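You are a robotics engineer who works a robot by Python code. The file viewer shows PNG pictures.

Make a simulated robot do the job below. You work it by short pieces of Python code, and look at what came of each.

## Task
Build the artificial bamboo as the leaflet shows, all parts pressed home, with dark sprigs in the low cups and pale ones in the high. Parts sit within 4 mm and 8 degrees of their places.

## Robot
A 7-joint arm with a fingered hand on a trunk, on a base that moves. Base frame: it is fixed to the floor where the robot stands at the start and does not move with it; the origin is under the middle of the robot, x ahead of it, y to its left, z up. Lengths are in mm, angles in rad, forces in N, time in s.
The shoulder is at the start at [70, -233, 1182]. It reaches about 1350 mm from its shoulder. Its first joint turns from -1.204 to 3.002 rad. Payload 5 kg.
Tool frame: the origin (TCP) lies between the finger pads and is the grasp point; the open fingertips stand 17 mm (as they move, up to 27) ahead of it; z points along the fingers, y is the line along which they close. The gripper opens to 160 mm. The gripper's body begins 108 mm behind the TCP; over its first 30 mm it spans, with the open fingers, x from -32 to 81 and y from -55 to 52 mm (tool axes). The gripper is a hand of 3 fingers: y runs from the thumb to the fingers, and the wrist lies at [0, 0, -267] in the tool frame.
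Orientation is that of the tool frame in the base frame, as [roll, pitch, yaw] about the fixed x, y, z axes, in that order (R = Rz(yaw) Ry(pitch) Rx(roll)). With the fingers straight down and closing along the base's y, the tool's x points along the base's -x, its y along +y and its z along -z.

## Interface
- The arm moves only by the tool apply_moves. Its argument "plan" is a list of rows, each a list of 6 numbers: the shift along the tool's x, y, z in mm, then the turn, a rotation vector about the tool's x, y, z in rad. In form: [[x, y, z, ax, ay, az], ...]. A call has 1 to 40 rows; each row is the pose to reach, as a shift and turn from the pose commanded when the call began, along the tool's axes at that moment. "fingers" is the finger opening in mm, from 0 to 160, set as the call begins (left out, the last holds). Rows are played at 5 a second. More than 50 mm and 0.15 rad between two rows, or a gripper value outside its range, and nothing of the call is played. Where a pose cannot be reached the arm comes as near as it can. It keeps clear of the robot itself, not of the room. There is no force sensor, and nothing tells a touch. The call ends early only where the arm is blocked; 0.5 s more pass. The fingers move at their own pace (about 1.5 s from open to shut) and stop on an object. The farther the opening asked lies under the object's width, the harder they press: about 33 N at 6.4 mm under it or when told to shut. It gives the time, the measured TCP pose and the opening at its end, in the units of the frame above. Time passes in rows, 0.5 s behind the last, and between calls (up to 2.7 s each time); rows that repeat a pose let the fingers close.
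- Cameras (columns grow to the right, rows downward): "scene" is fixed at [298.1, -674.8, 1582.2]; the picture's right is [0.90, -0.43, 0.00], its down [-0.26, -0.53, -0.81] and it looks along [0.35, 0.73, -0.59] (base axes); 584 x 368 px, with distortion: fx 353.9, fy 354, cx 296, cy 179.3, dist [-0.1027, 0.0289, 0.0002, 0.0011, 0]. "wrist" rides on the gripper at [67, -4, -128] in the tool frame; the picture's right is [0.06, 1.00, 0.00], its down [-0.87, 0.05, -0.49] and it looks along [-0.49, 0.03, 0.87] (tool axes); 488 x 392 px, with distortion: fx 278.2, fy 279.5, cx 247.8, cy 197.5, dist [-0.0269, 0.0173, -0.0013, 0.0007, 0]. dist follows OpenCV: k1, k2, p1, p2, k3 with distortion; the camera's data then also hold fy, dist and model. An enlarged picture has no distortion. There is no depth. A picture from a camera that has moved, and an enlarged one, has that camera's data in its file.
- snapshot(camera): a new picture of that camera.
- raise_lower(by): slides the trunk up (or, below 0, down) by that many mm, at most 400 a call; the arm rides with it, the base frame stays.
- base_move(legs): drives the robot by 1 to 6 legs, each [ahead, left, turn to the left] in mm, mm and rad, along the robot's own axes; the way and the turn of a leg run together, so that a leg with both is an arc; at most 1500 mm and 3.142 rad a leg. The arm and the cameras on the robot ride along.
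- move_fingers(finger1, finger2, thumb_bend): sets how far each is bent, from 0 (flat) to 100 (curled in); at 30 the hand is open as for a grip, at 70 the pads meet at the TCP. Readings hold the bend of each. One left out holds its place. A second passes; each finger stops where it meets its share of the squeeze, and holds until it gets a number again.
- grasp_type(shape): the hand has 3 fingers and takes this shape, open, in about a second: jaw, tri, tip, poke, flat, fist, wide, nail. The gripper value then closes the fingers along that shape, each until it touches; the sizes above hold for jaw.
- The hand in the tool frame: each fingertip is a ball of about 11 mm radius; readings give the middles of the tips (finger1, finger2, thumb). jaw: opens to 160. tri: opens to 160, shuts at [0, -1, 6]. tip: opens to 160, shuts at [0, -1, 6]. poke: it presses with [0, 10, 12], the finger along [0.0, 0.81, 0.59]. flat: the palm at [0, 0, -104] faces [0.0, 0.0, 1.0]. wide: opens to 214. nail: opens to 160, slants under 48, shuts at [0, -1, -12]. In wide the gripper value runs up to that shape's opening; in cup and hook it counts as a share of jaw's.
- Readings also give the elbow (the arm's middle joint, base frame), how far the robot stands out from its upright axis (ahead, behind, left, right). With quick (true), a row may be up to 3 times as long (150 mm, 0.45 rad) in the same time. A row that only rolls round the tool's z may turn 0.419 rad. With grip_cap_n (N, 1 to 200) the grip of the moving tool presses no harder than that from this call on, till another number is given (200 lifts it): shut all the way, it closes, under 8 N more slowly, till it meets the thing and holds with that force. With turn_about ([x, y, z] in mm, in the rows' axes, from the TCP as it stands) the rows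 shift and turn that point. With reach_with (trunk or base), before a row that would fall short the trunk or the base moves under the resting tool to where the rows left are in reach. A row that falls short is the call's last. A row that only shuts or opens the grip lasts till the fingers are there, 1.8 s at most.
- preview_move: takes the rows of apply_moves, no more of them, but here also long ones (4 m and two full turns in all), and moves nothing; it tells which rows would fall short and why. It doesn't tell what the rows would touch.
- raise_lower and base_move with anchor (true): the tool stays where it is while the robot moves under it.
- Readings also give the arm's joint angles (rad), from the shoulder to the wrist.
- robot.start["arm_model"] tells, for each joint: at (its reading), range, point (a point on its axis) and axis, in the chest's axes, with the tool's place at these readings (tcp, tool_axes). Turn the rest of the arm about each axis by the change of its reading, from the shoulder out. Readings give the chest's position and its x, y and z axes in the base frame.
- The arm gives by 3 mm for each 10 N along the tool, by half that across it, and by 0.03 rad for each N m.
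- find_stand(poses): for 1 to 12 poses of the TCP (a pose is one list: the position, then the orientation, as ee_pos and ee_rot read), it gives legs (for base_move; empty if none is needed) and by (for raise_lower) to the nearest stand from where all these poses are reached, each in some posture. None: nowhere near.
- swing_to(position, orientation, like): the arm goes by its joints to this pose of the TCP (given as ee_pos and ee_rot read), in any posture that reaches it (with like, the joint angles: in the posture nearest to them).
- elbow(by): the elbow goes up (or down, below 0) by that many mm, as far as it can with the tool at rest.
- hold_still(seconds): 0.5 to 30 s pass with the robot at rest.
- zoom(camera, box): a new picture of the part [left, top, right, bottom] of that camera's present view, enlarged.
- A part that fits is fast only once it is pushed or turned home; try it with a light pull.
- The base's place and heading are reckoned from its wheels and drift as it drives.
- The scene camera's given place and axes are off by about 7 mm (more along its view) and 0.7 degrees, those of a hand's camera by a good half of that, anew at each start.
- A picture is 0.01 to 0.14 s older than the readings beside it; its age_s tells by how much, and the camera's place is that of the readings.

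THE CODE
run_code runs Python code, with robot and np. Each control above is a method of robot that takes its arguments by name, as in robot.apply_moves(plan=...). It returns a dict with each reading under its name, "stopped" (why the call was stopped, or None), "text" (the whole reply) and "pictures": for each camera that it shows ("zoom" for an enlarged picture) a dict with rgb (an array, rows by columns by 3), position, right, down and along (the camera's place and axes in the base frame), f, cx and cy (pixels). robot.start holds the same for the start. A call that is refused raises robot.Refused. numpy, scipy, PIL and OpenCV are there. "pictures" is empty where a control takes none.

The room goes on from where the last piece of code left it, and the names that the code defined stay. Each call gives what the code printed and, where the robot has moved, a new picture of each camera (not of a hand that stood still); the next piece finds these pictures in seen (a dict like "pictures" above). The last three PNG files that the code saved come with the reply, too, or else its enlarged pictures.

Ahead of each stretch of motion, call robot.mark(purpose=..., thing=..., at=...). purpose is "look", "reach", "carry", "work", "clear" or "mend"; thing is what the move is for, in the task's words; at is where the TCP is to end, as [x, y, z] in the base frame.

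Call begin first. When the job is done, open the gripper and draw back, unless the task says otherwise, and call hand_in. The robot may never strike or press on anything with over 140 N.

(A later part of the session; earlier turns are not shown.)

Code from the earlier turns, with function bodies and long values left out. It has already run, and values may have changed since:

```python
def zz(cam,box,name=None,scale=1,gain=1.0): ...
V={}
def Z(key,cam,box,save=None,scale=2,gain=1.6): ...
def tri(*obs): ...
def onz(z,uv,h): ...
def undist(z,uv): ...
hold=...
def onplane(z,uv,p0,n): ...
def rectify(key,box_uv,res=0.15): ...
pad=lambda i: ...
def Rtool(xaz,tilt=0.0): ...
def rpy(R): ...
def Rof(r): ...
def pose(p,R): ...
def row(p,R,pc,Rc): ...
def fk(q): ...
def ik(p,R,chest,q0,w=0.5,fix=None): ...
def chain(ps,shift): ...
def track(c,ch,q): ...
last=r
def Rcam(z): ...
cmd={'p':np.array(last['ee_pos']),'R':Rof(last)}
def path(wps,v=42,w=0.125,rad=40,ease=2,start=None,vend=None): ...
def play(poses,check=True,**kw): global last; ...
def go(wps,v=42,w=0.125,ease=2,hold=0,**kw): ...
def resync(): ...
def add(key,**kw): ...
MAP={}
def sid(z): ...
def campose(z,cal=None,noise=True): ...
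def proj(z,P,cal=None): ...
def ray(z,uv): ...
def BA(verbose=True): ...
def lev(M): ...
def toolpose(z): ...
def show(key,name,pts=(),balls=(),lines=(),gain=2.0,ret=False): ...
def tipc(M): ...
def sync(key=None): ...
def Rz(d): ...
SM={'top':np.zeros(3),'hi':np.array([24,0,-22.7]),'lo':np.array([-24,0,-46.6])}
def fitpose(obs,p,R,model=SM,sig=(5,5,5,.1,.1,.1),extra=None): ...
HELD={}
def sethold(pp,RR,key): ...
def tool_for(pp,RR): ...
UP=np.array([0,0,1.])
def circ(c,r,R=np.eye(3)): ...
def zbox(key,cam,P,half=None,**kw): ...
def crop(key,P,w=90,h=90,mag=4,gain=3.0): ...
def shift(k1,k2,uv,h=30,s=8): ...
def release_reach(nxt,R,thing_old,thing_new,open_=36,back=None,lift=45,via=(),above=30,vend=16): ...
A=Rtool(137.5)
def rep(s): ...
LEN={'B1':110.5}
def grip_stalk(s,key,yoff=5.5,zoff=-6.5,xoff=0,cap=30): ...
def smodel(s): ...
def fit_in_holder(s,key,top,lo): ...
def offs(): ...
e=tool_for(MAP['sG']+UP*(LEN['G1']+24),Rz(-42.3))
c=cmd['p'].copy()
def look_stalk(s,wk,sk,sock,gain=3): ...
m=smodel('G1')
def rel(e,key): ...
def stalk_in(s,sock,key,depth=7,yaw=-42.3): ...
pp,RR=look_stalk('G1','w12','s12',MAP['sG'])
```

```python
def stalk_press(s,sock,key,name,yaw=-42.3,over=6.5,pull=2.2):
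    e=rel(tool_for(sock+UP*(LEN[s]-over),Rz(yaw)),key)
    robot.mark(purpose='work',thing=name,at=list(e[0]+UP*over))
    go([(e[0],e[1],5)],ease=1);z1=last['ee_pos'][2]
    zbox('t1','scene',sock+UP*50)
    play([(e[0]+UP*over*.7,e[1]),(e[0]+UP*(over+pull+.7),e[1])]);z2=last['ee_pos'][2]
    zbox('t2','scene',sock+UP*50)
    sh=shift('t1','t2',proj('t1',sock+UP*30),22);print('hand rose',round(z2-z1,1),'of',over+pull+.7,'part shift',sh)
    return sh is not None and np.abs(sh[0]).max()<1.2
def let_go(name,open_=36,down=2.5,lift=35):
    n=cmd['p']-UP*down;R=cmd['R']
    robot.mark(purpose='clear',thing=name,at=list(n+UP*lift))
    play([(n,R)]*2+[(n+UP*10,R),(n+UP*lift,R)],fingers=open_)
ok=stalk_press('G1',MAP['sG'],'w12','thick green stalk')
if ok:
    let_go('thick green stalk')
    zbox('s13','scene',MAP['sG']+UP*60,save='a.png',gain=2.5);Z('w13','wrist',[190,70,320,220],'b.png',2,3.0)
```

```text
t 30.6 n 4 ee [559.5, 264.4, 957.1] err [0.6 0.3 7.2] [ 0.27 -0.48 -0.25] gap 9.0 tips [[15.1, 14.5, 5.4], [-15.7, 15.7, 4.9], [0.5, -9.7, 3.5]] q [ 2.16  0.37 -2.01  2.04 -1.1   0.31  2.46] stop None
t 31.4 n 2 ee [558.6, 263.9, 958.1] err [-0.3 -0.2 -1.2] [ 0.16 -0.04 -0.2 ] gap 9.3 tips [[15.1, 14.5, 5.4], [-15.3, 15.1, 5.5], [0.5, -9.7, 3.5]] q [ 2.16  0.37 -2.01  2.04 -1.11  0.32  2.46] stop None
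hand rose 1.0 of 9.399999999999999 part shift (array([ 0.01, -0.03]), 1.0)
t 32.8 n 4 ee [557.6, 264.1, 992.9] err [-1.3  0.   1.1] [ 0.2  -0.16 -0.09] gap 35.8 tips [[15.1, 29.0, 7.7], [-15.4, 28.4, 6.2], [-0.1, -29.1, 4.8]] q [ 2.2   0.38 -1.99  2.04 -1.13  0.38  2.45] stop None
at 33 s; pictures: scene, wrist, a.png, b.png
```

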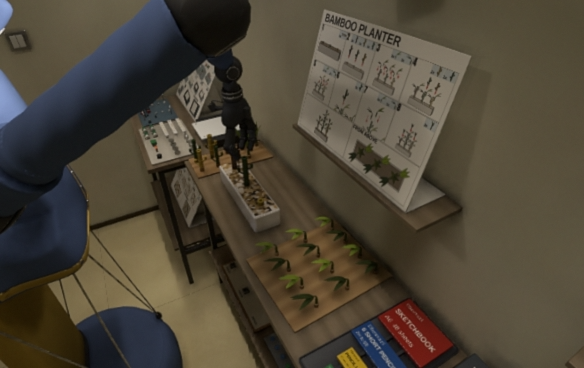

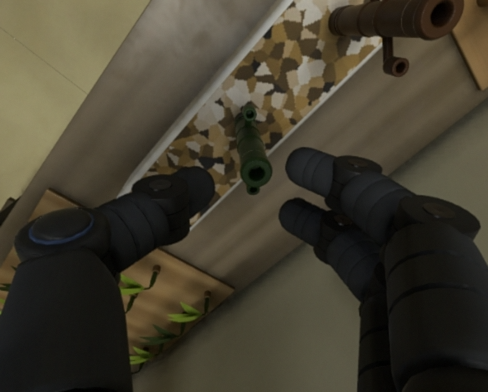

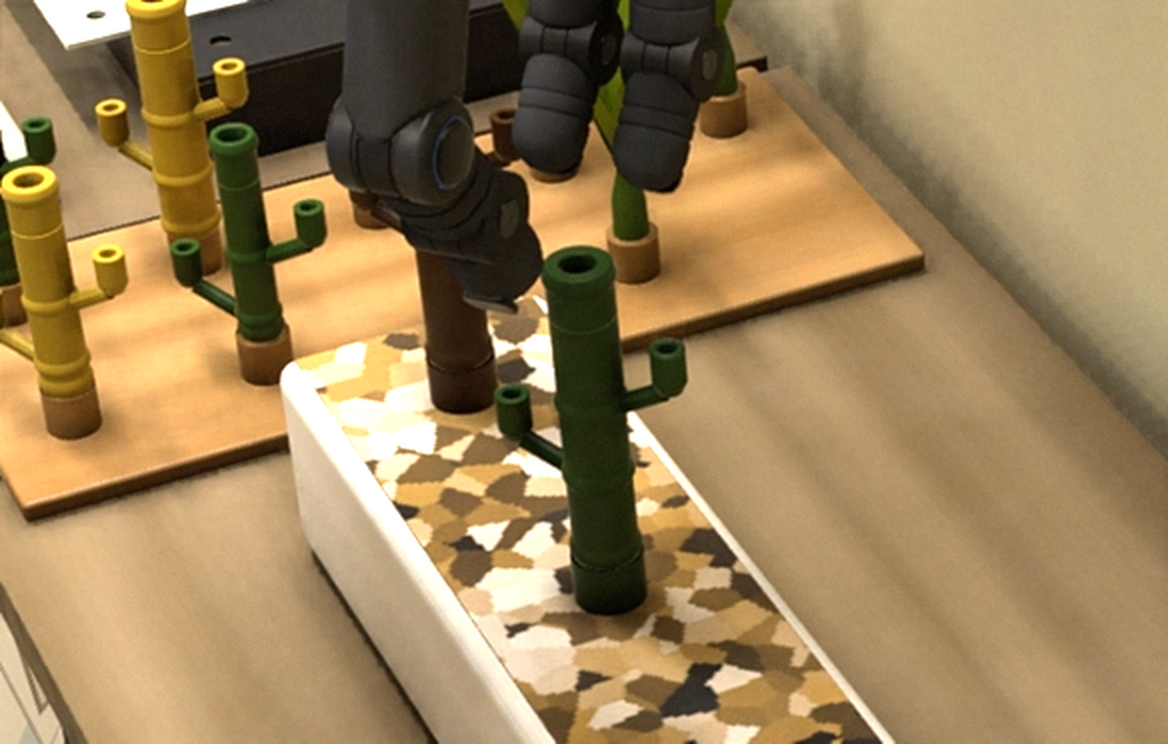

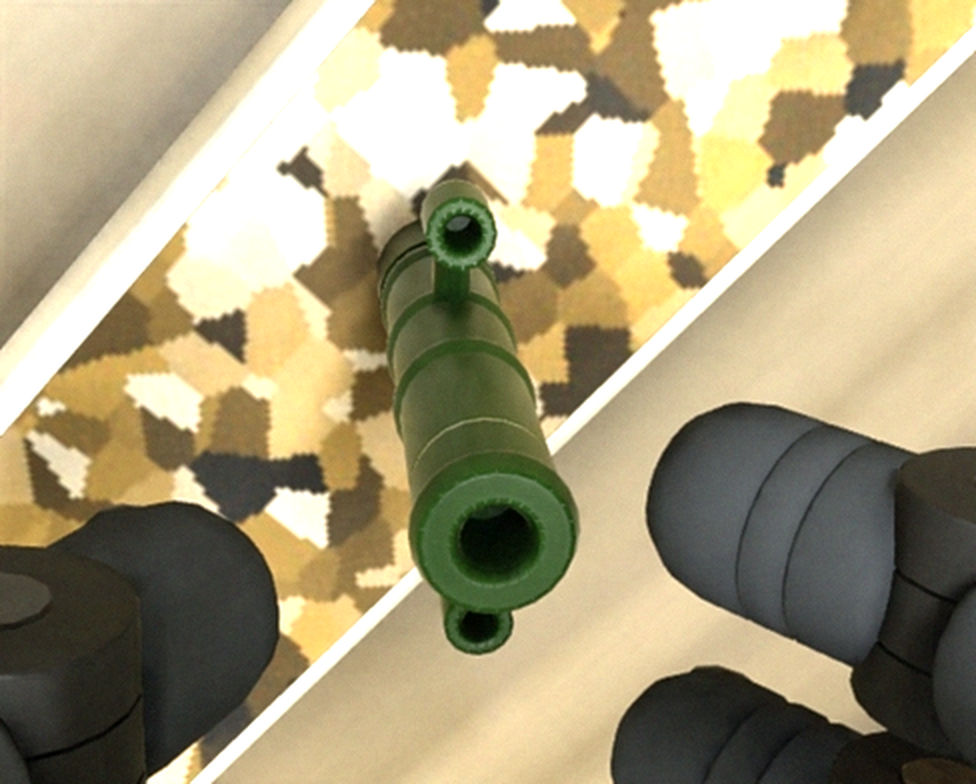

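```python
add('w13',pG1top=(496,540),pG1lo=(462,232),pG1hi=(478,626));add('s13',pG1top=(577,263),pG1lo=(513,395),pG1hi=(667,347))
Z('w13b','wrist',[120,255,240,370],'b.png',2,2.5);Z('w13c','wrist',[340,0,480,100],'c.png',2,2.5)
sd=BA(False);rep('pG1')
OFF=np.array([-0.3,0.6,1.2])   # measured minus commanded, in free air
def reach_stalk(s,via,name,key,yoff=6.5,R=A,open_=None):
    g=MAP[s+'top']+[0,0,-6.5]-R[:,1]*yoff
    robot.mark(purpose='reach',thing=name,at=list(g));g=g-OFF
    kw={} if open_ is None else {'fingers':open_}
    go([(np.array(v,float),R) for v in via]+[(g+[0,-8,60],R),(g+[0,0,25],R,30),(g,R,16)],**kw)
    Z(key,'wrist',[195,105,325,245]);tp,tR=toolpose(key);print(tR.T@(MAP[s+'top']-tp),'off',offs())
    show(key,'a.png',pts=[MAP[s+k] for k in SM],gain=2.2)
reach_stalk('Y1',[cmd['p']+[-4,25,28],[540,420,1022]],'thick yellow stalk','w14')
```

```text
pG1 [564.75 269.32 965.76] [582.83 252.99 943.13] [547.35 285.15 918.06] az -42.2
t 36.5 n 14 ee [520.9, 590.6, 889.0] err [ 1.1 -0.1  1.6] [ 0.12 -0.26 -0.28] gap 35.8 tips [[15.1, 29.0, 7.7], [-15.4, 28.4, 6.2], [-0.2, -29.1, 4.4]] q [ 2.02 -0.21 -1.93  1.6  -1.1   0.42  2.57] stop None
[ 1.33  5.59 -5.45] off [  20.24 -162.89   53.73]
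at 37 s; pictures: scene, wrist, b.png, c.png, a.png
```

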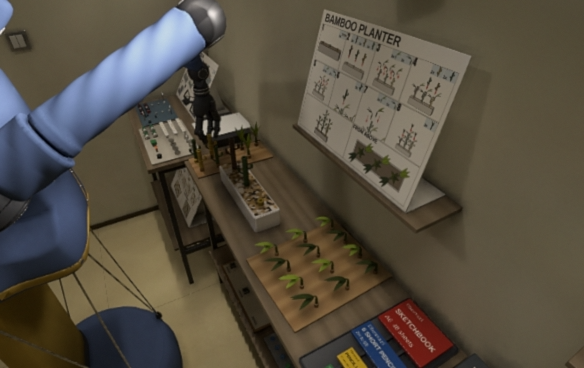

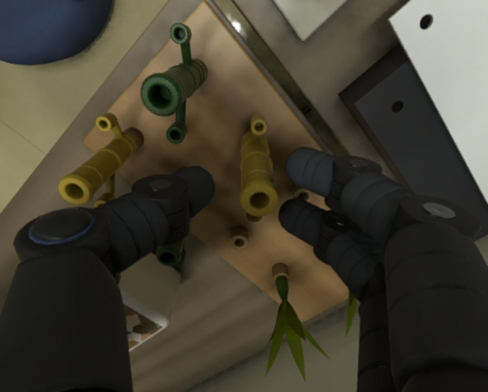

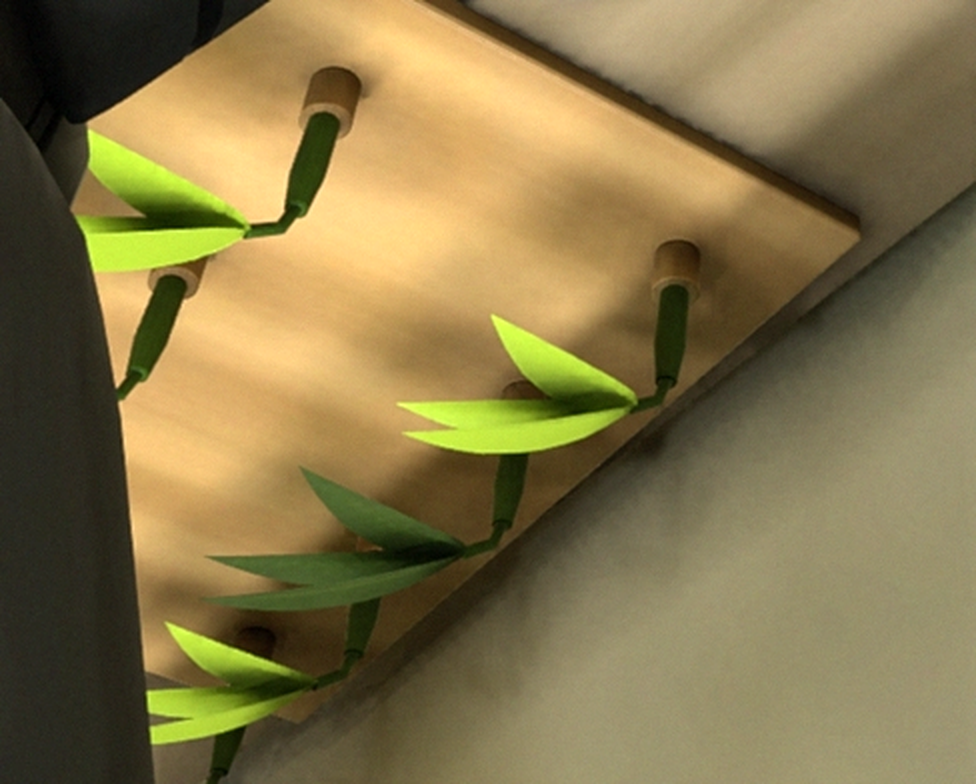

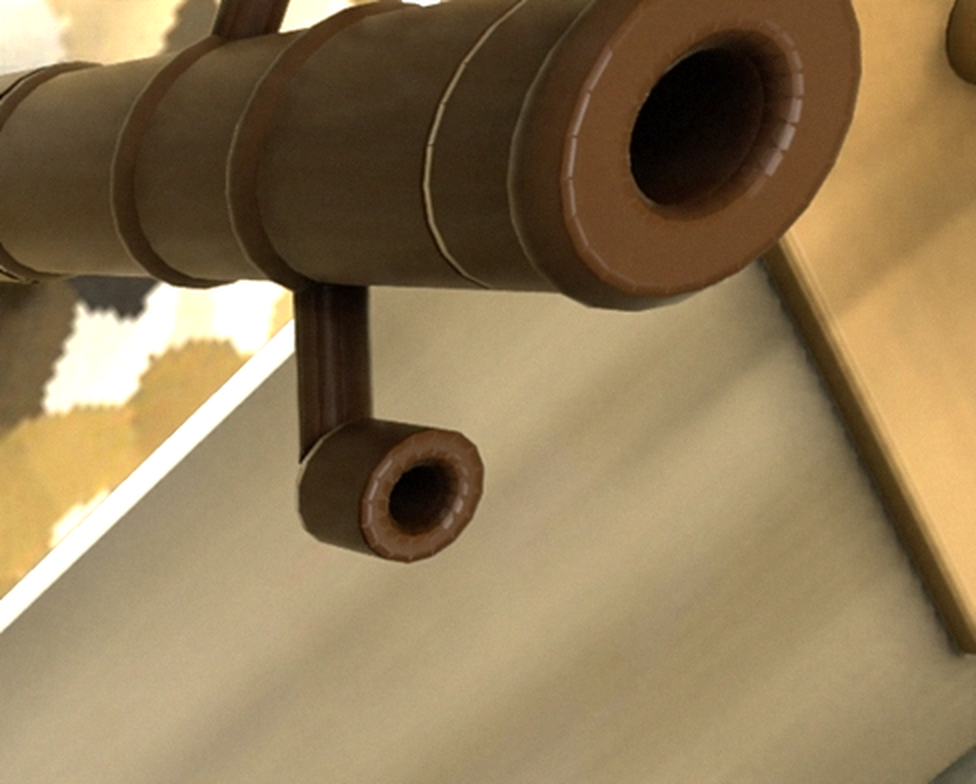

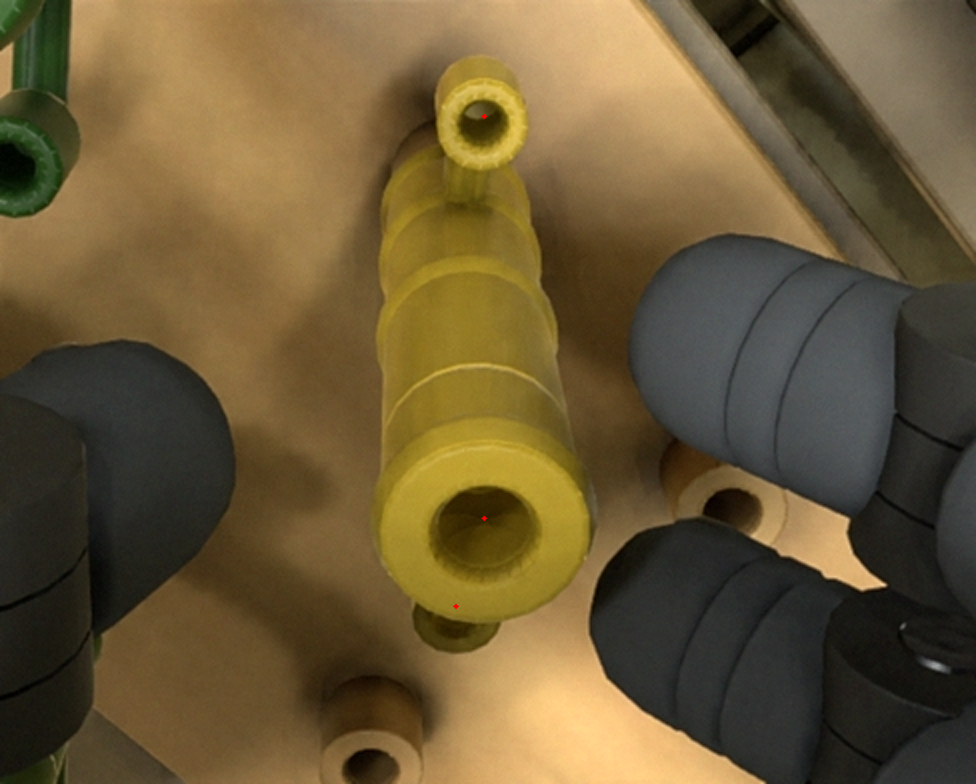

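```python
add('w13c',pB1hi=(422,496),pB1top=(716,125));add('w14',Y1top=(485,533),Y1lo=(482,124),G2hi=(14,165))
def shut(key,cap=30):
    play([(cmd['p'],cmd['R'])],fingers=0,grip_cap_n=cap)
    Z(key,'wrist',[195,105,325,245])
shut('w14d')
s1=shift('w14','w14d',(485,533),35,25);s2=shift('w14','w14d',(482,124),18,25);print(s1,s2)
add('w14d',G2hi=np.array((14,165)))
sd=BA(False)
pp,RR=fit_in_holder('Y1','w14d',np.array((485,533))+s1[0],np.array((482,124))+s2[0])
show('w14d','a.png',pts=[pp+RR@SM[k] for k in SM],gain=2.2)
```

```text
t 38.0 n 1 ee [521.0, 590.6, 888.9] err [ 1.2 -0.1  1.5] [ 0.12 -0.26 -0.28] gap 6.8 tips [[15.2, 11.2, 5.9], [-15.1, 13.9, 5.9], [-0.2, -13.8, 4.0]] q [ 2.02 -0.21 -1.93  1.6  -1.1   0.42  2.57] stop None
(array([-16.17,  20.84]), 0.99) (array([-19.63,   9.58]), 0.98)
fit [524.95 593.05 895.52] tilt [ 0.69 -1.69] yaw -38.8 sd [0.37 0.27 0.69] [0.3  0.33 0.63] res [-0.  -0.4  0.   0.6 -0.5  0.3  0.2]
at 38 s; pictures: scene, wrist, a.png
```

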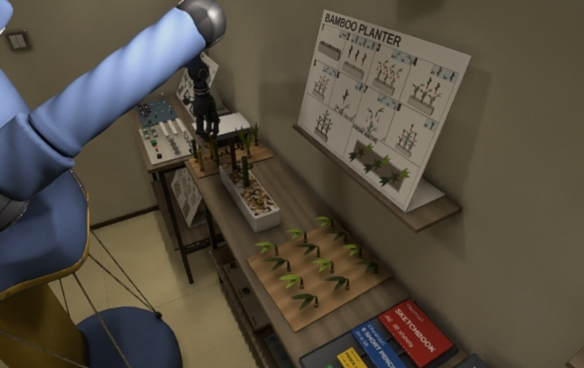

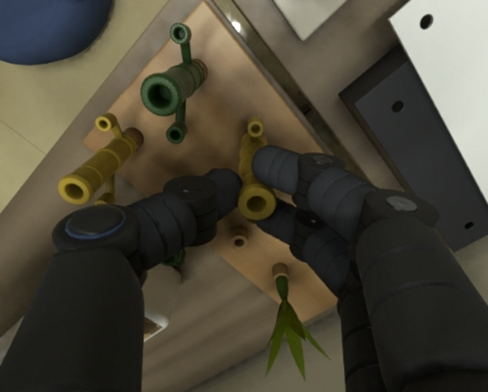

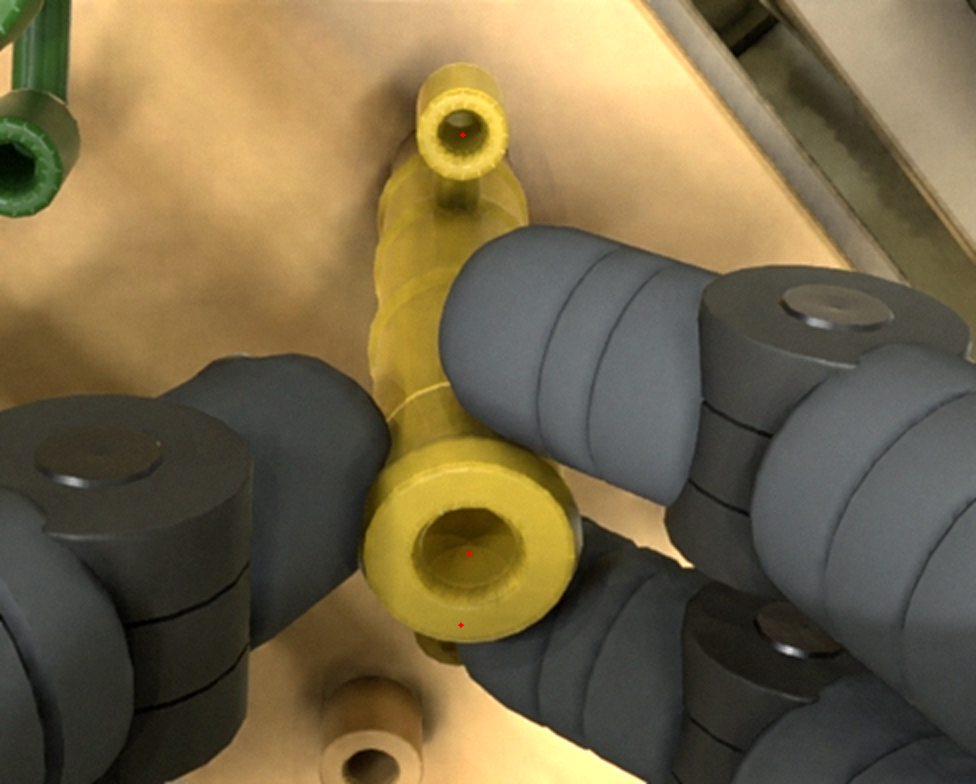

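```python
e=tool_for(MAP['sY']+UP*(LEN['Y1']+24),Rz(-42.3))
robot.mark(purpose='carry',thing='thick yellow stalk',at=list(e[0]-UP*24))
c=cmd['p'].copy()
r=go([(c+RR[:,2]*22,cmd['R'],12),(c+[0,0,122],e[1],40),(np.array([488,470,1015]),e[1]),(np.array([488,250,1012]),e[1]),(e[0]-OFF+[-12,10,22],e[1]),(e[0]-OFF,e[1],20)])
Z('w15','wrist',[205,100,305,225]);zbox('s15','scene',MAP['sY']+UP*60)
pp,RR=look_stalk('Y1','w15','s15',MAP['sY'],gain=2.2)
```

```text
t 43.1 n 19 ee [566.5, 153.8, 978.1] err [-0.8  1.6  1.9] [ 0.02  0.12 -0.07] gap 1.1 tips [[15.3, 0.3, 1.1], [-14.4, 16.9, 8.1], [0.3, -8.3, 2.3]] q [ 2.2   0.51 -2.06  2.05 -1.22  0.39  2.27] stop None
w15 {'top': [497.0, 646.0], 'hi': [488.0, 727.0], 'lo': [490.0, 177.0], 'peg': [480.0, 229.0], 'bot': [481.0, 267.0], 'base': [481.0, 259.0]} sock [477. 197.]
s15 {'top': [576.0, 195.0], 'hi': [672.0, 286.0], 'lo': [499.0, 331.0], 'peg': [598.0, 515.0], 'bot': [595.0, 472.0], 'base': [596.0, 482.0]} sock [601. 554.]
at 43 s; pictures: scene, wrist, a.png, b.png
```

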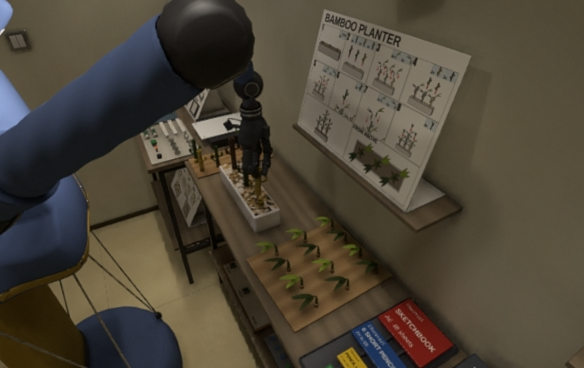

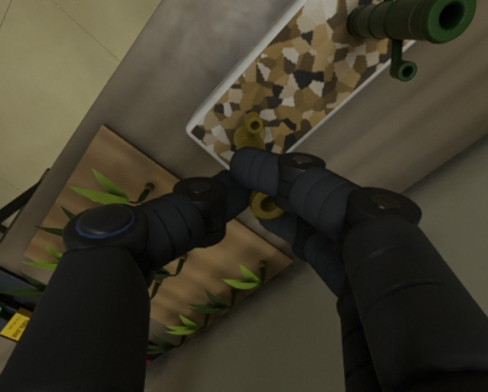

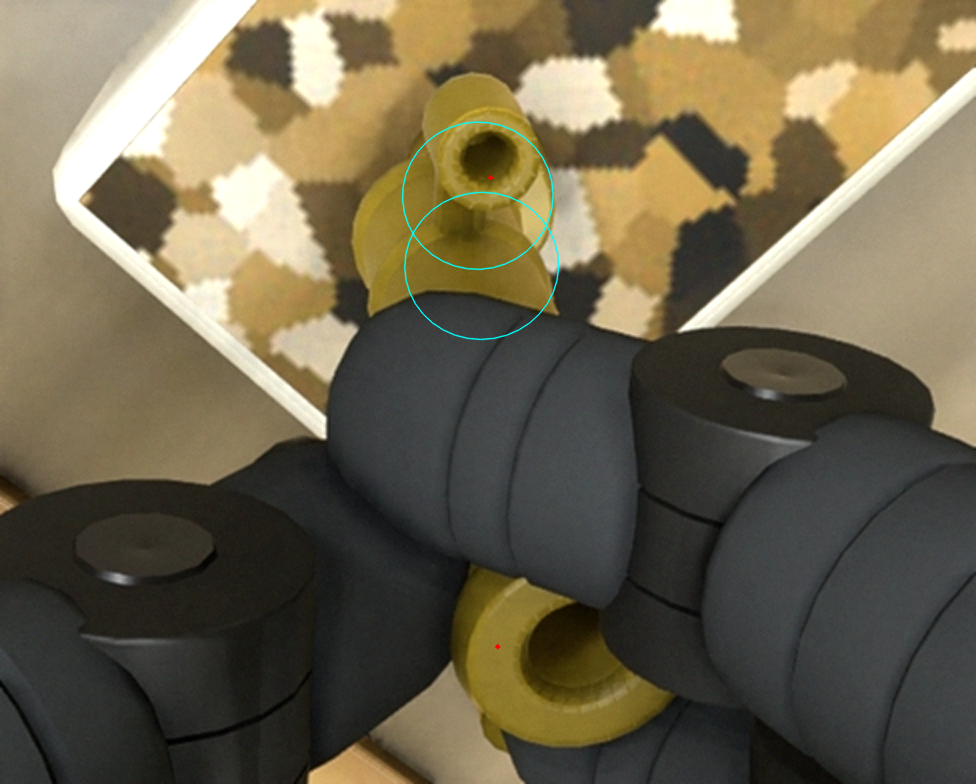

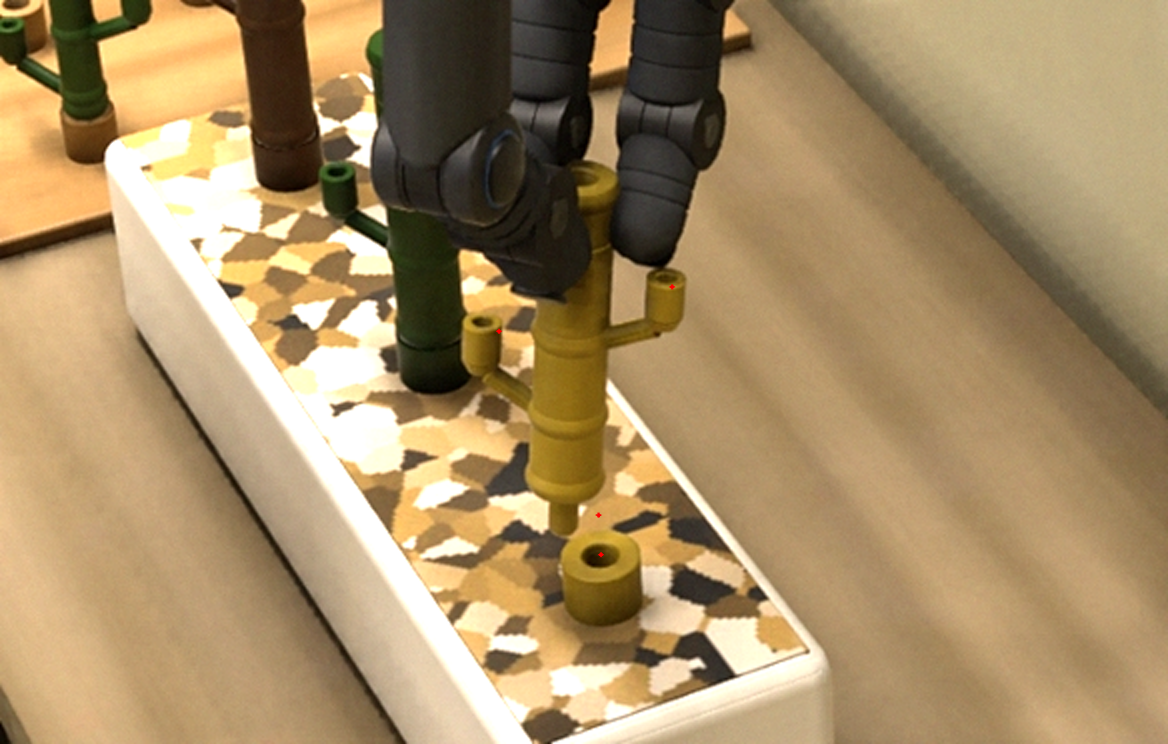

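```python
m=smodel('Y1')
pp,RR=fitpose([('w15','top',(580,652),3),('w15','lo',(487,160)),('w15','bot',(428,240),4),('s15','lo',(482,322)),('s15','hi',(666,277)),('s15','peg',(564,526)),('s15','top',(588,180),3)],pp,RR,m,sig=(10,10,10,.3,.3,.3))
sethold(pp,RR,'w15');print('peg',pp+RR@m['peg'],MAP['sY'],HELD['p'],HELD['R'])
a=rel(tool_for(MAP['sY']+UP*(LEN['Y1']+11+7),Rz(-42.3)),'w15')
go([(a[0],a[1],5)],ease=1,w=0.06)
Z('w16','wrist',[205,100,305,225]);zbox('s16','scene',MAP['sY']+UP*60)
pp,RR=look_stalk('Y1','w16','s16',MAP['sY'],gain=2.2)
```

```text
fit [575.13 159.82 985.02] tilt [8.26 4.71] yaw -43.2 sd [0.23 0.21 0.26] [0.32 0.24 0.59] res [-0.3 -0.7 -0.6 -1.  -1.5 -0.9  3.2 -1.3  1.9  0.5  0.4 -1.1 -1.4 -1.2]
peg [560.56 151.51 885.31] [570.85 154.74 869.31] [-0.56 10.52 -7.42] [[-1.    0.06 -0.07]
 [ 0.05  0.99  0.15]
 [ 0.08  0.15 -0.99]]
t 44.2 n 4 ee [564.0, 149.6, 969.0] err [-0.2  1.9  2. ] [ 0.07 -0.09 -0.35] gap 1.1 tips [[15.3, 0.3, 1.1], [-14.4, 16.9, 8.1], [0.3, -8.3, 2.3]] q [ 2.2   0.6  -2.04  2.17 -1.14  0.2   2.33] stop None
w16 {'top': [579.0, 650.0], 'hi': [515.0, 717.0], 'lo': [486.0, 159.0], 'peg': [406.0, 195.0], 'bot': [422.0, 236.0], 'base': [419.0, 227.0]} sock [396. 182.]
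s16 {'top': [576.0, 219.0], 'hi': [671.0, 310.0], 'lo': [499.0, 353.0], 'peg': [598.0, 535.0], 'bot': [595.0, 493.0], 'base': [596.0, 502.0]} sock [601. 554.]
at 44 s; pictures: scene, wrist, a.png, b.png
```

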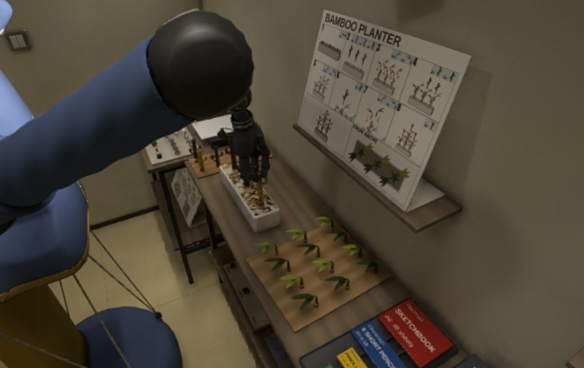

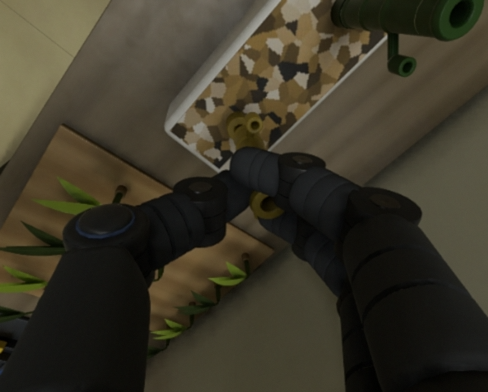

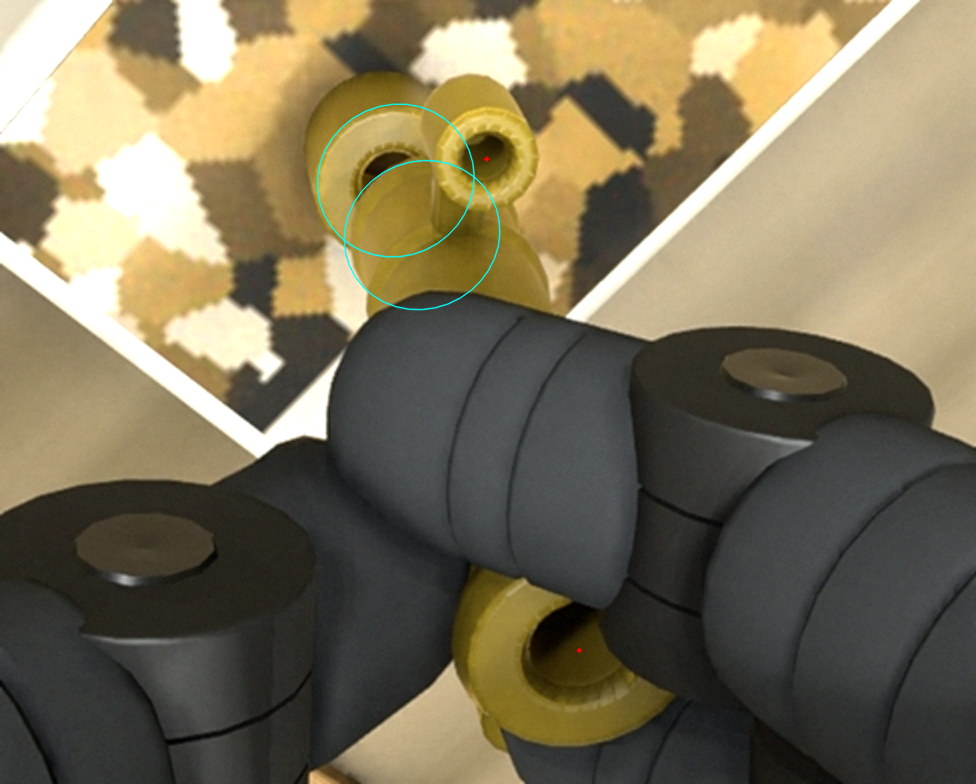

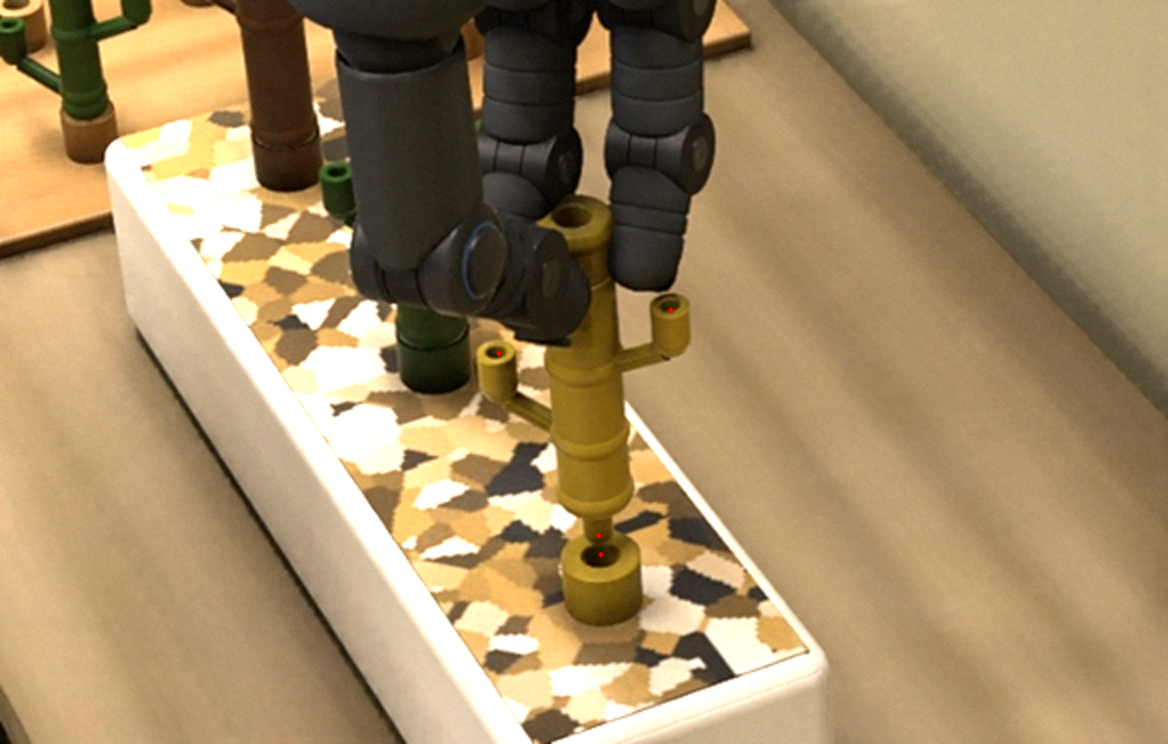

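```python
HELD['p']=HELD['p']+np.array([0,0.3,0])
o1=np.array(last['ee_pos'])-cmd['p']
b=rel(tool_for(MAP['sY']+UP*(LEN['Y1']+11-7),Rz(-42.3)),'w16')
go([(b[0],b[1],5)],ease=1,w=0.04)
o2=np.array(last['ee_pos'])-cmd['p'];print(o2-o1)
Z('w17','wrist',[205,100,305,225]);print('grip',shift('w16','w17',(487,160),20,15),shift('w16','w17',(540,690),25,15))
if abs(o2[2]-o1[2])<1.8:
    ok=stalk_press('Y1',MAP['sY'],'w17','thick yellow stalk')
zbox('s18','scene',MAP['sY']+UP*60,save='a.png',gain=2.5)
```

```text
t 45.3 n 4 ee [564.6, 147.3, 955.5] err [0.3 0.2 1.4] [ 0.36 -0.13  0.02] gap 1.2 tips [[15.3, 0.3, 1.1], [-14.4, 16.9, 8.1], [0.3, -8.3, 2.3]] q [ 2.18  0.6  -2.06  2.17 -1.13  0.19  2.32] stop None
[ 0.59 -1.69 -0.56]
grip (array([-7.98,  0.78]), 0.99) (array([ 2.83, -1.61]), 0.99)
t 46.6 n 4 ee [563.5, 147.9, 949.2] err [ 0.1 -0.2  7.6] [ 0.05 -0.64 -0.19] gap 1.2 tips [[15.0, -3.6, -0.1], [-14.5, 17.8, 7.3], [-0.3, -7.5, 1.4]] q [ 2.17  0.6  -2.06  2.17 -1.13  0.16  2.33] stop None
t 47.3 n 2 ee [563.6, 147.7, 948.8] err [ 0.2 -0.4 -2.2] [-0.06 -0.19 -0.1 ] gap 0.4 tips [[15.0, -4.4, 1.1], [-15.7, 17.7, 7.4], [-0.5, -7.9, 2.2]] q [ 2.17  0.6  -2.06  2.17 -1.13  0.18  2.33] stop None
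hand rose -0.4 of 9.399999999999999 part shift (array([-0.02,  0.02]), 1.0)
at 47 s; pictures: scene, wrist, a.png
```

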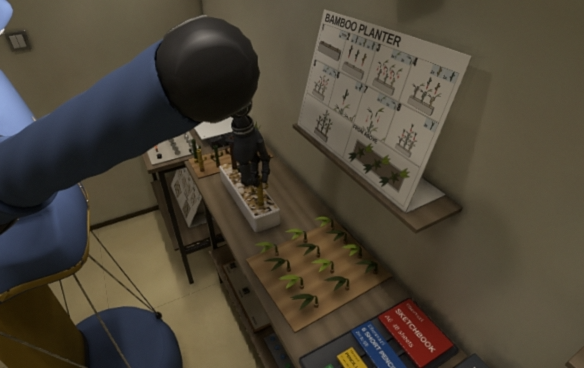

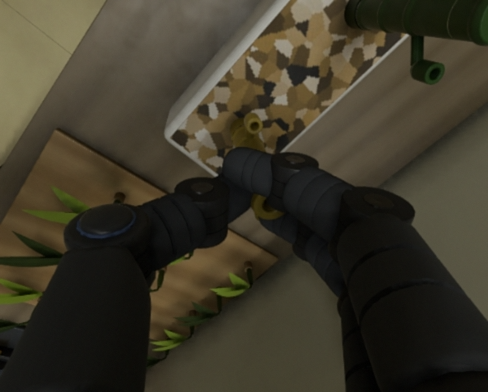

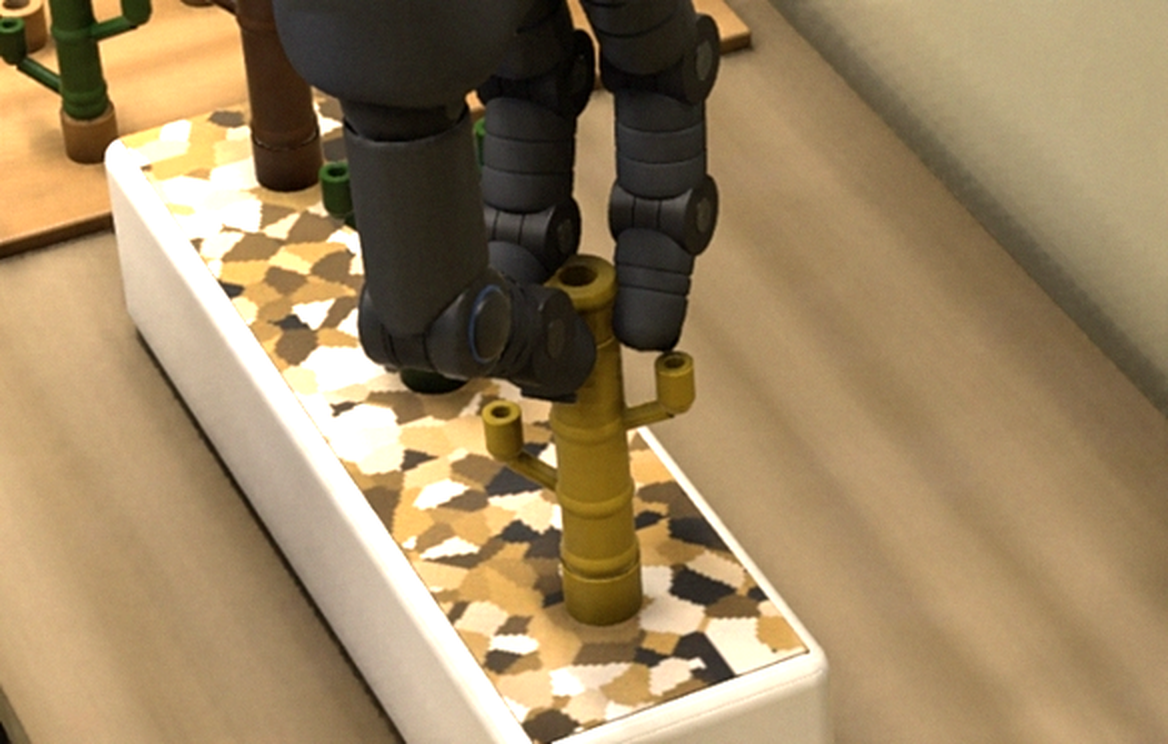

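```python
n=cmd['p']-UP*2.8;R=cmd['R']
robot.mark(purpose='clear',thing='thick yellow stalk',at=list(n+UP*38))
play([(n,R)]*4+[(n+UP*12,R),(n+UP*38,R)],fingers=36)
Z('w19','wrist',[190,70,320,220],'a.png',2,2.2)
zbox('s19','scene',MAP['sY']+UP*60)
Z('w19b','wrist',[160,235,280,350],'b.png',2,2.2)
Z('s_sp2','scene',[275,205,372,268],'c.png',2,2.2)
```

```text
t 49.0 n 6 ee [562.6, 148.9, 988.0] err [-0.8  0.8  1.8] [-0.02 -0.31 -0.04] gap 37.4 tips [[15.0, 29.1, 5.7], [-15.5, 29.1, 6.1], [0.0, -29.9, 5.3]] q [ 2.22  0.6  -2.04  2.16 -1.16  0.24  2.32] stop None
at 49 s; pictures: scene, wrist, a.png, b.png, c.png
```

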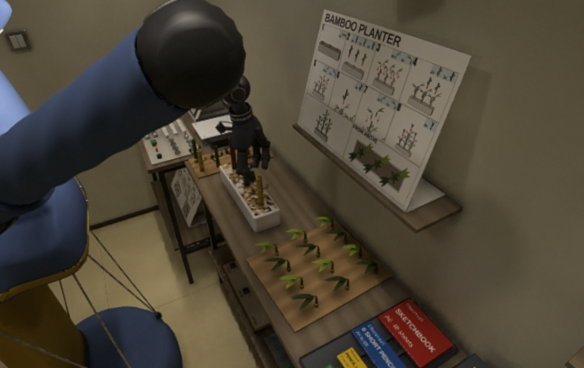

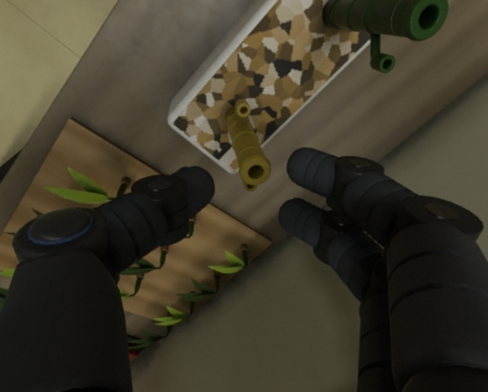

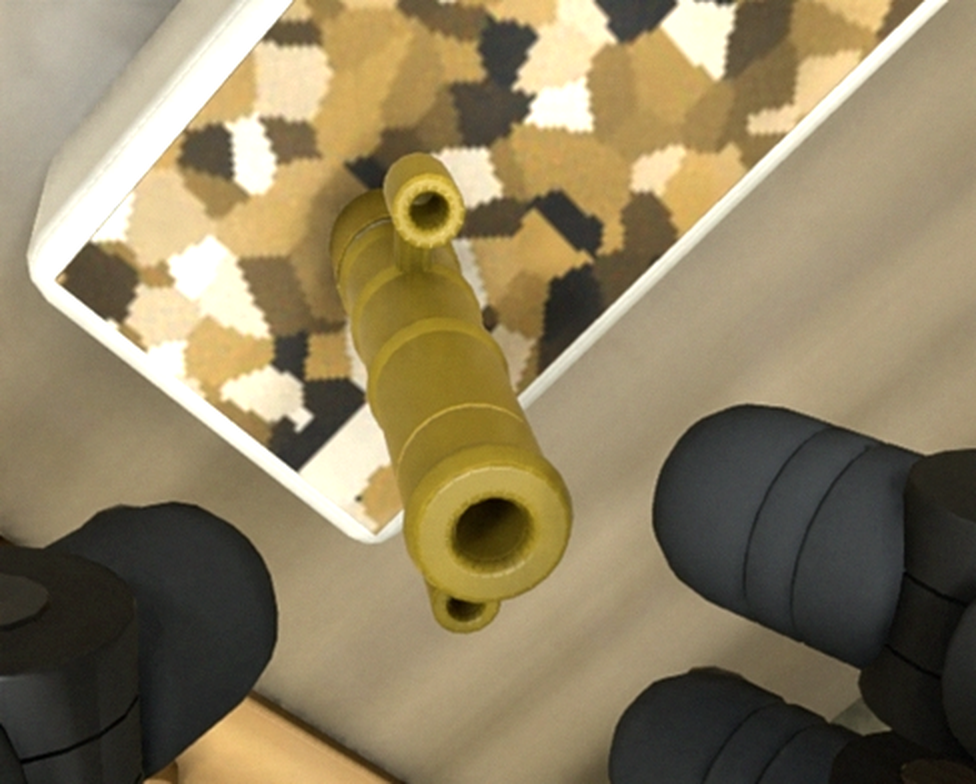

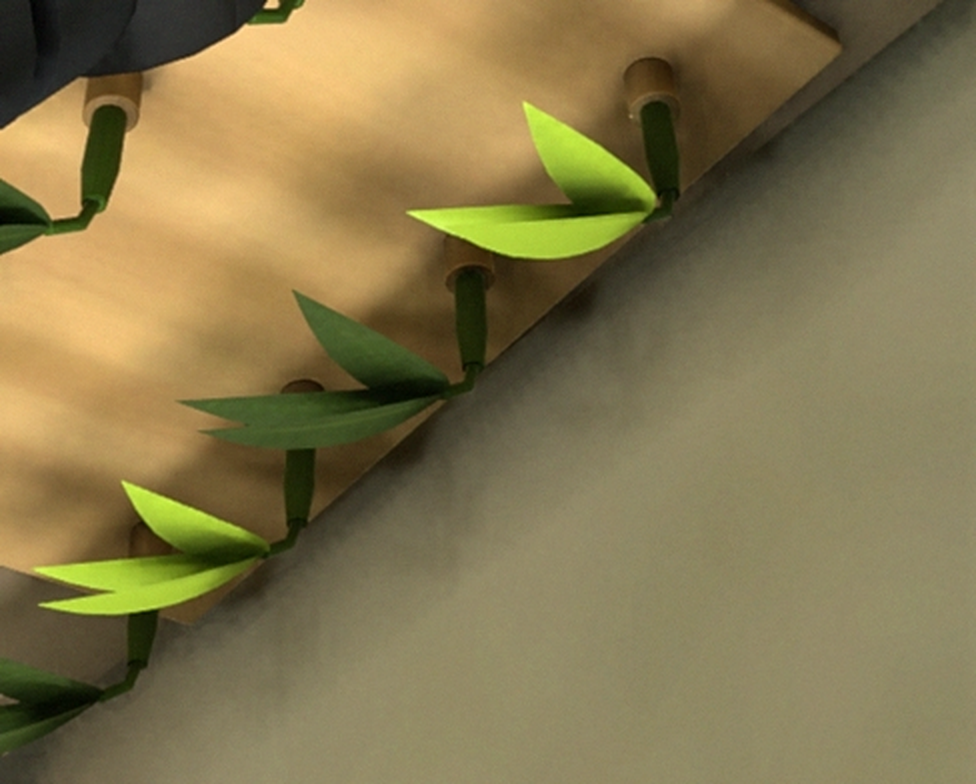

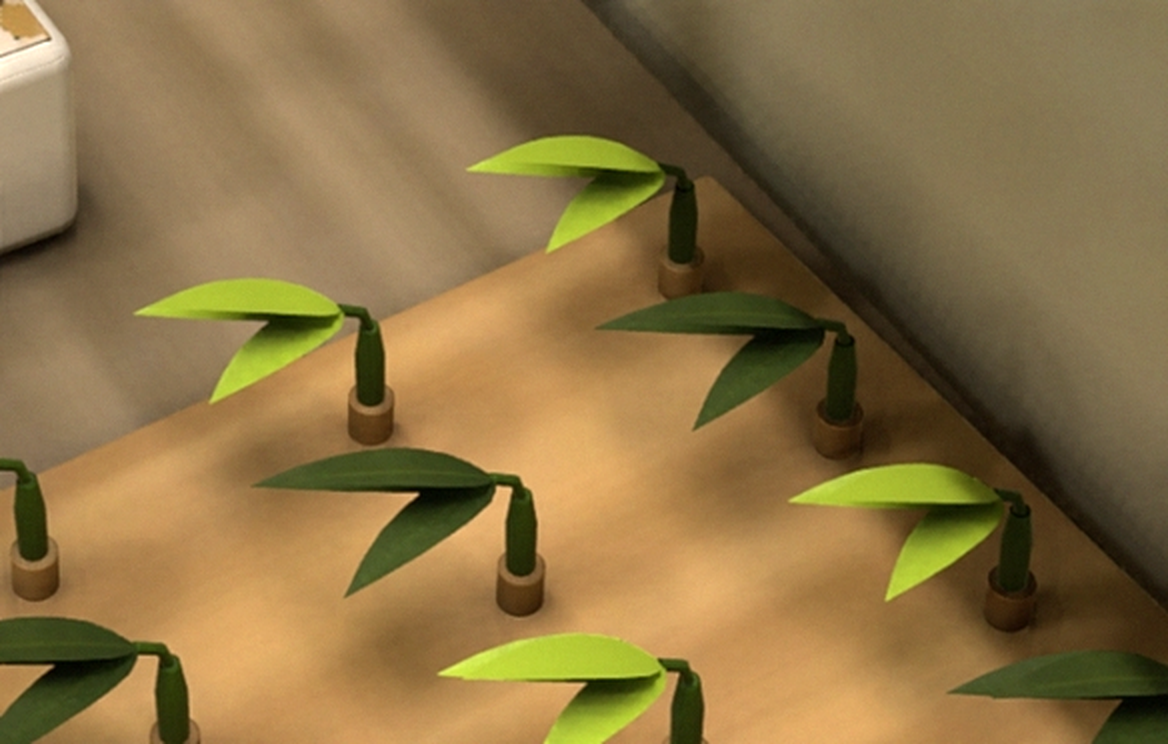

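```python
add('w19',pY1top=(491,532),pY1lo=(429,209),pY1hi=(465,606));add('s18',pY1top=(577,274),pY1lo=(502,411),pY1hi=(675,362))
add('w13b',p3h=(675,291),p3t=(667,381),p3b=(637,404),p3l=(492,314),p3r=(398,404),p3m=(403,434),d3t=(503,524),d3b=(466,551),d3l=(299,465),d3r=(205,556),d3m=(205,599),p6t=(353,654),p6b=(316,685),p6l=(165,622),p2h=(326,118),p2t=(296,211),p2b=(248,231),d2h=(175,282),d2t=(138,375))
add('w19b',p3h=(654,105),p3t=(665,197),p3l=(524,101),p3m=(407,212),d3h=(470,275),d3t=(473,369),d3b=(448,391),d3l=(292,290),d3r=(178,401),d3m=(199,432),p6t=(297,524),p6b=(268,551),p6l=(121,481),p6r=(35,569),p6m=(38,605),d2h=(111,112),d2t=(95,203),d2b=(50,228))
add('s_sp2',p3h=(681,257),p3t=(684,186),p3b=(662,168),p3r=(547,253),d3h=(839,415),d3t=(844,341),d3b=(822,326),d3r=(694,431),p6t=(1020,510),p6b=(1001,497),p6r=(886,602),p2h=(371,400),p2t=(369,326),p2b=(342,312),d2h=(521,567),d2t=(521,494),d2b=(494,480))
sd=BA();rep('pY1');rep('pG1');rep('pB1')
for n in sorted(MAP):
    if n[0] in 'pd' and n[1].isdigit(): print(n,MAP[n],sd[n],MAP[n]-MAP[n[:2]+'t'])
hz=np.mean([MAP[k][2] for k in ('p3h','d3h','p2h','d2h')])
for k,uv in hold.items(): print(k,onz('s_sp',uv,hz))
```

```text
w [-1.81 -3.32 -1.85] [-0.18  0.64 -0.09] sd [0.67 0.81 1.03] [0.07 0.08 0.07]
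s [-6.56  3.84  7.98] [ 0.03  0.2  -0.06] e0 [-2.86  8.26] -0.30112362069603293
rms {'s_st': 0.8, 's_pl': 0.5, 'w0a': 0.8, 'w0b': 0.8, 'w0c': 0.4, 'w1a': 0.8, 'w1b': 0.7, 'w2a': 0.8, 'w2b': 0.5, 'w2c': 0.4, 's2b': 0.9, 'w4b': 0.3, 'w4': 0.8, 'w9': 1.1, 's9': 0.6, 'w8': 0.2, 'w10': 0.3, 'w10c': 0.6, 'w10d': 0.3, 'w13': 0.1, 's13': 0.3, 'w13c': 0.8, 'w14': 0.9, 'w14d': 0.3, 'w19': 0.2, 's18': 0.3, 'w13b': 4.3, 'w19b': 1.4, 's_sp2': 0.5}
st [[0.1, -0.1, 0.2], [-0.0, 0.0, 0.2], [-0.4, 0.2, -0.1], [-0.4, 0.3, -0.3], [1.0, -0.0, 0.3], [-0.2, 0.2, -0.1], [0.2, 0.1, 0.1], [0.4, 0.1, -0.1], [-0.6, -0.2, -0.1], [0.4, -0.1, -0.4], [-0.2, -0.4, 0.1], [-0.1, -0.3, 0.2], [0.0, 0.2, 0.0]]
pY1 [570.47 153.9  960.53] [589.42 138.18 937.52] [552.64 169.32 912.59] az -40.3
pG1 [564.63 268.89 965.6 ] [582.73 252.54 943.01] [547.26 284.77 917.98] az -42.3
pB1 [558.56 382.83 979.73] [576.81 367.25 956.82] [540.19 397.91 932.78] az -39.9
d2b [650.61 -67.35 837.49] [0.9  0.97 1.34] [-8.71 -1.51 10.39]
d2h [660.48 -65.75 800.37] [0.92 0.97 1.36] [  1.17   0.09 -26.74]
d2t [659.32 -65.84 827.11] [0.9  0.97 1.33] [0. 0. 0.]
d3b [750.35 -56.69 837.09] [1.01 1.   1.34] [-8.4  -1.06  9.83]
d3h [759.96 -55.39 799.75] [1.05 1.01 1.41] [  1.21   0.24 -27.51]
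d3l [692.9  -43.59 846.84] [1.29 1.58 1.77] [-65.85  12.04  19.58]
d3m [692.09 -69.13 866.1 ] [1.32 1.72 1.74] [-66.66 -13.49  38.84]
d3r [696.63 -82.81 847.98] [0.95 1.01 1.32] [-62.12 -27.17  20.72]
d3t [758.75 -55.63 827.26] [1.02 1.   1.36] [0. 0. 0.]
p2b [643.58   0.25 837.04] [0.87 0.9  1.31] [-8.65 -1.33  9.7 ]
p2h [653.24   1.8  799.86] [0.89 0.9  1.35] [  1.02   0.21 -27.49]
p2t [652.23   1.58 827.34] [0.88 0.9  1.32] [0. 0. 0.]
p3b [743.62  11.56 836.91] [0.98 0.93 1.33] [-7.8  -0.13  9.58]
p3h [752.4   12.38 800.33] [1.01 0.93 1.37] [  0.98   0.69 -27.  ]
p3l [691.85  23.41 846.36] [1.17 1.22 1.64] [-59.57  11.72  19.03]
p3m [698.   -14.75 845.3 ] [1.59 1.82 2.14] [-53.43 -26.44  17.97]
p3r [695.41 -12.3  846.87] [0.92 0.93 1.31] [-56.01 -23.99  19.54]
p3t [751.42  11.69 827.33] [1.   0.93 1.35] [0. 0. 0.]
p6b [ 758.01 -124.92  837.14] [1.05 1.09 1.36] [-7.86 -1.56  9.81]
p6l [ 706.59 -113.37  845.67] [1.48 2.07 1.91] [-59.28   9.99  18.34]
p6r [ 710.17 -147.48  846.65] [1.01 1.13 1.37] [-55.69 -24.12  19.32]
p6t [ 765.87 -123.37  827.32] [1.06 1.09 1.37] [0. 0. 0.]
p1 [553.85  -9.28 800.08]
p2 [652.38   0.88 800.08]
p3 [752.85  14.18 800.08]
d1 [560.15 -77.59 800.08]
d2 [659.5  -66.32 800.08]
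d3 [759.76 -54.99 800.08]
p4 [ 567.28 -145.62  800.08]
p5 [ 667.05 -134.02  800.08]
p6 [ 766.59 -123.25  800.08]
d4 [ 574.38 -212.88  800.08]
d5 [ 673.85 -202.08  800.08]
d6 [ 773.34 -190.8   800.08]
at 49 s; pictures: none, as the robot has not moved
```

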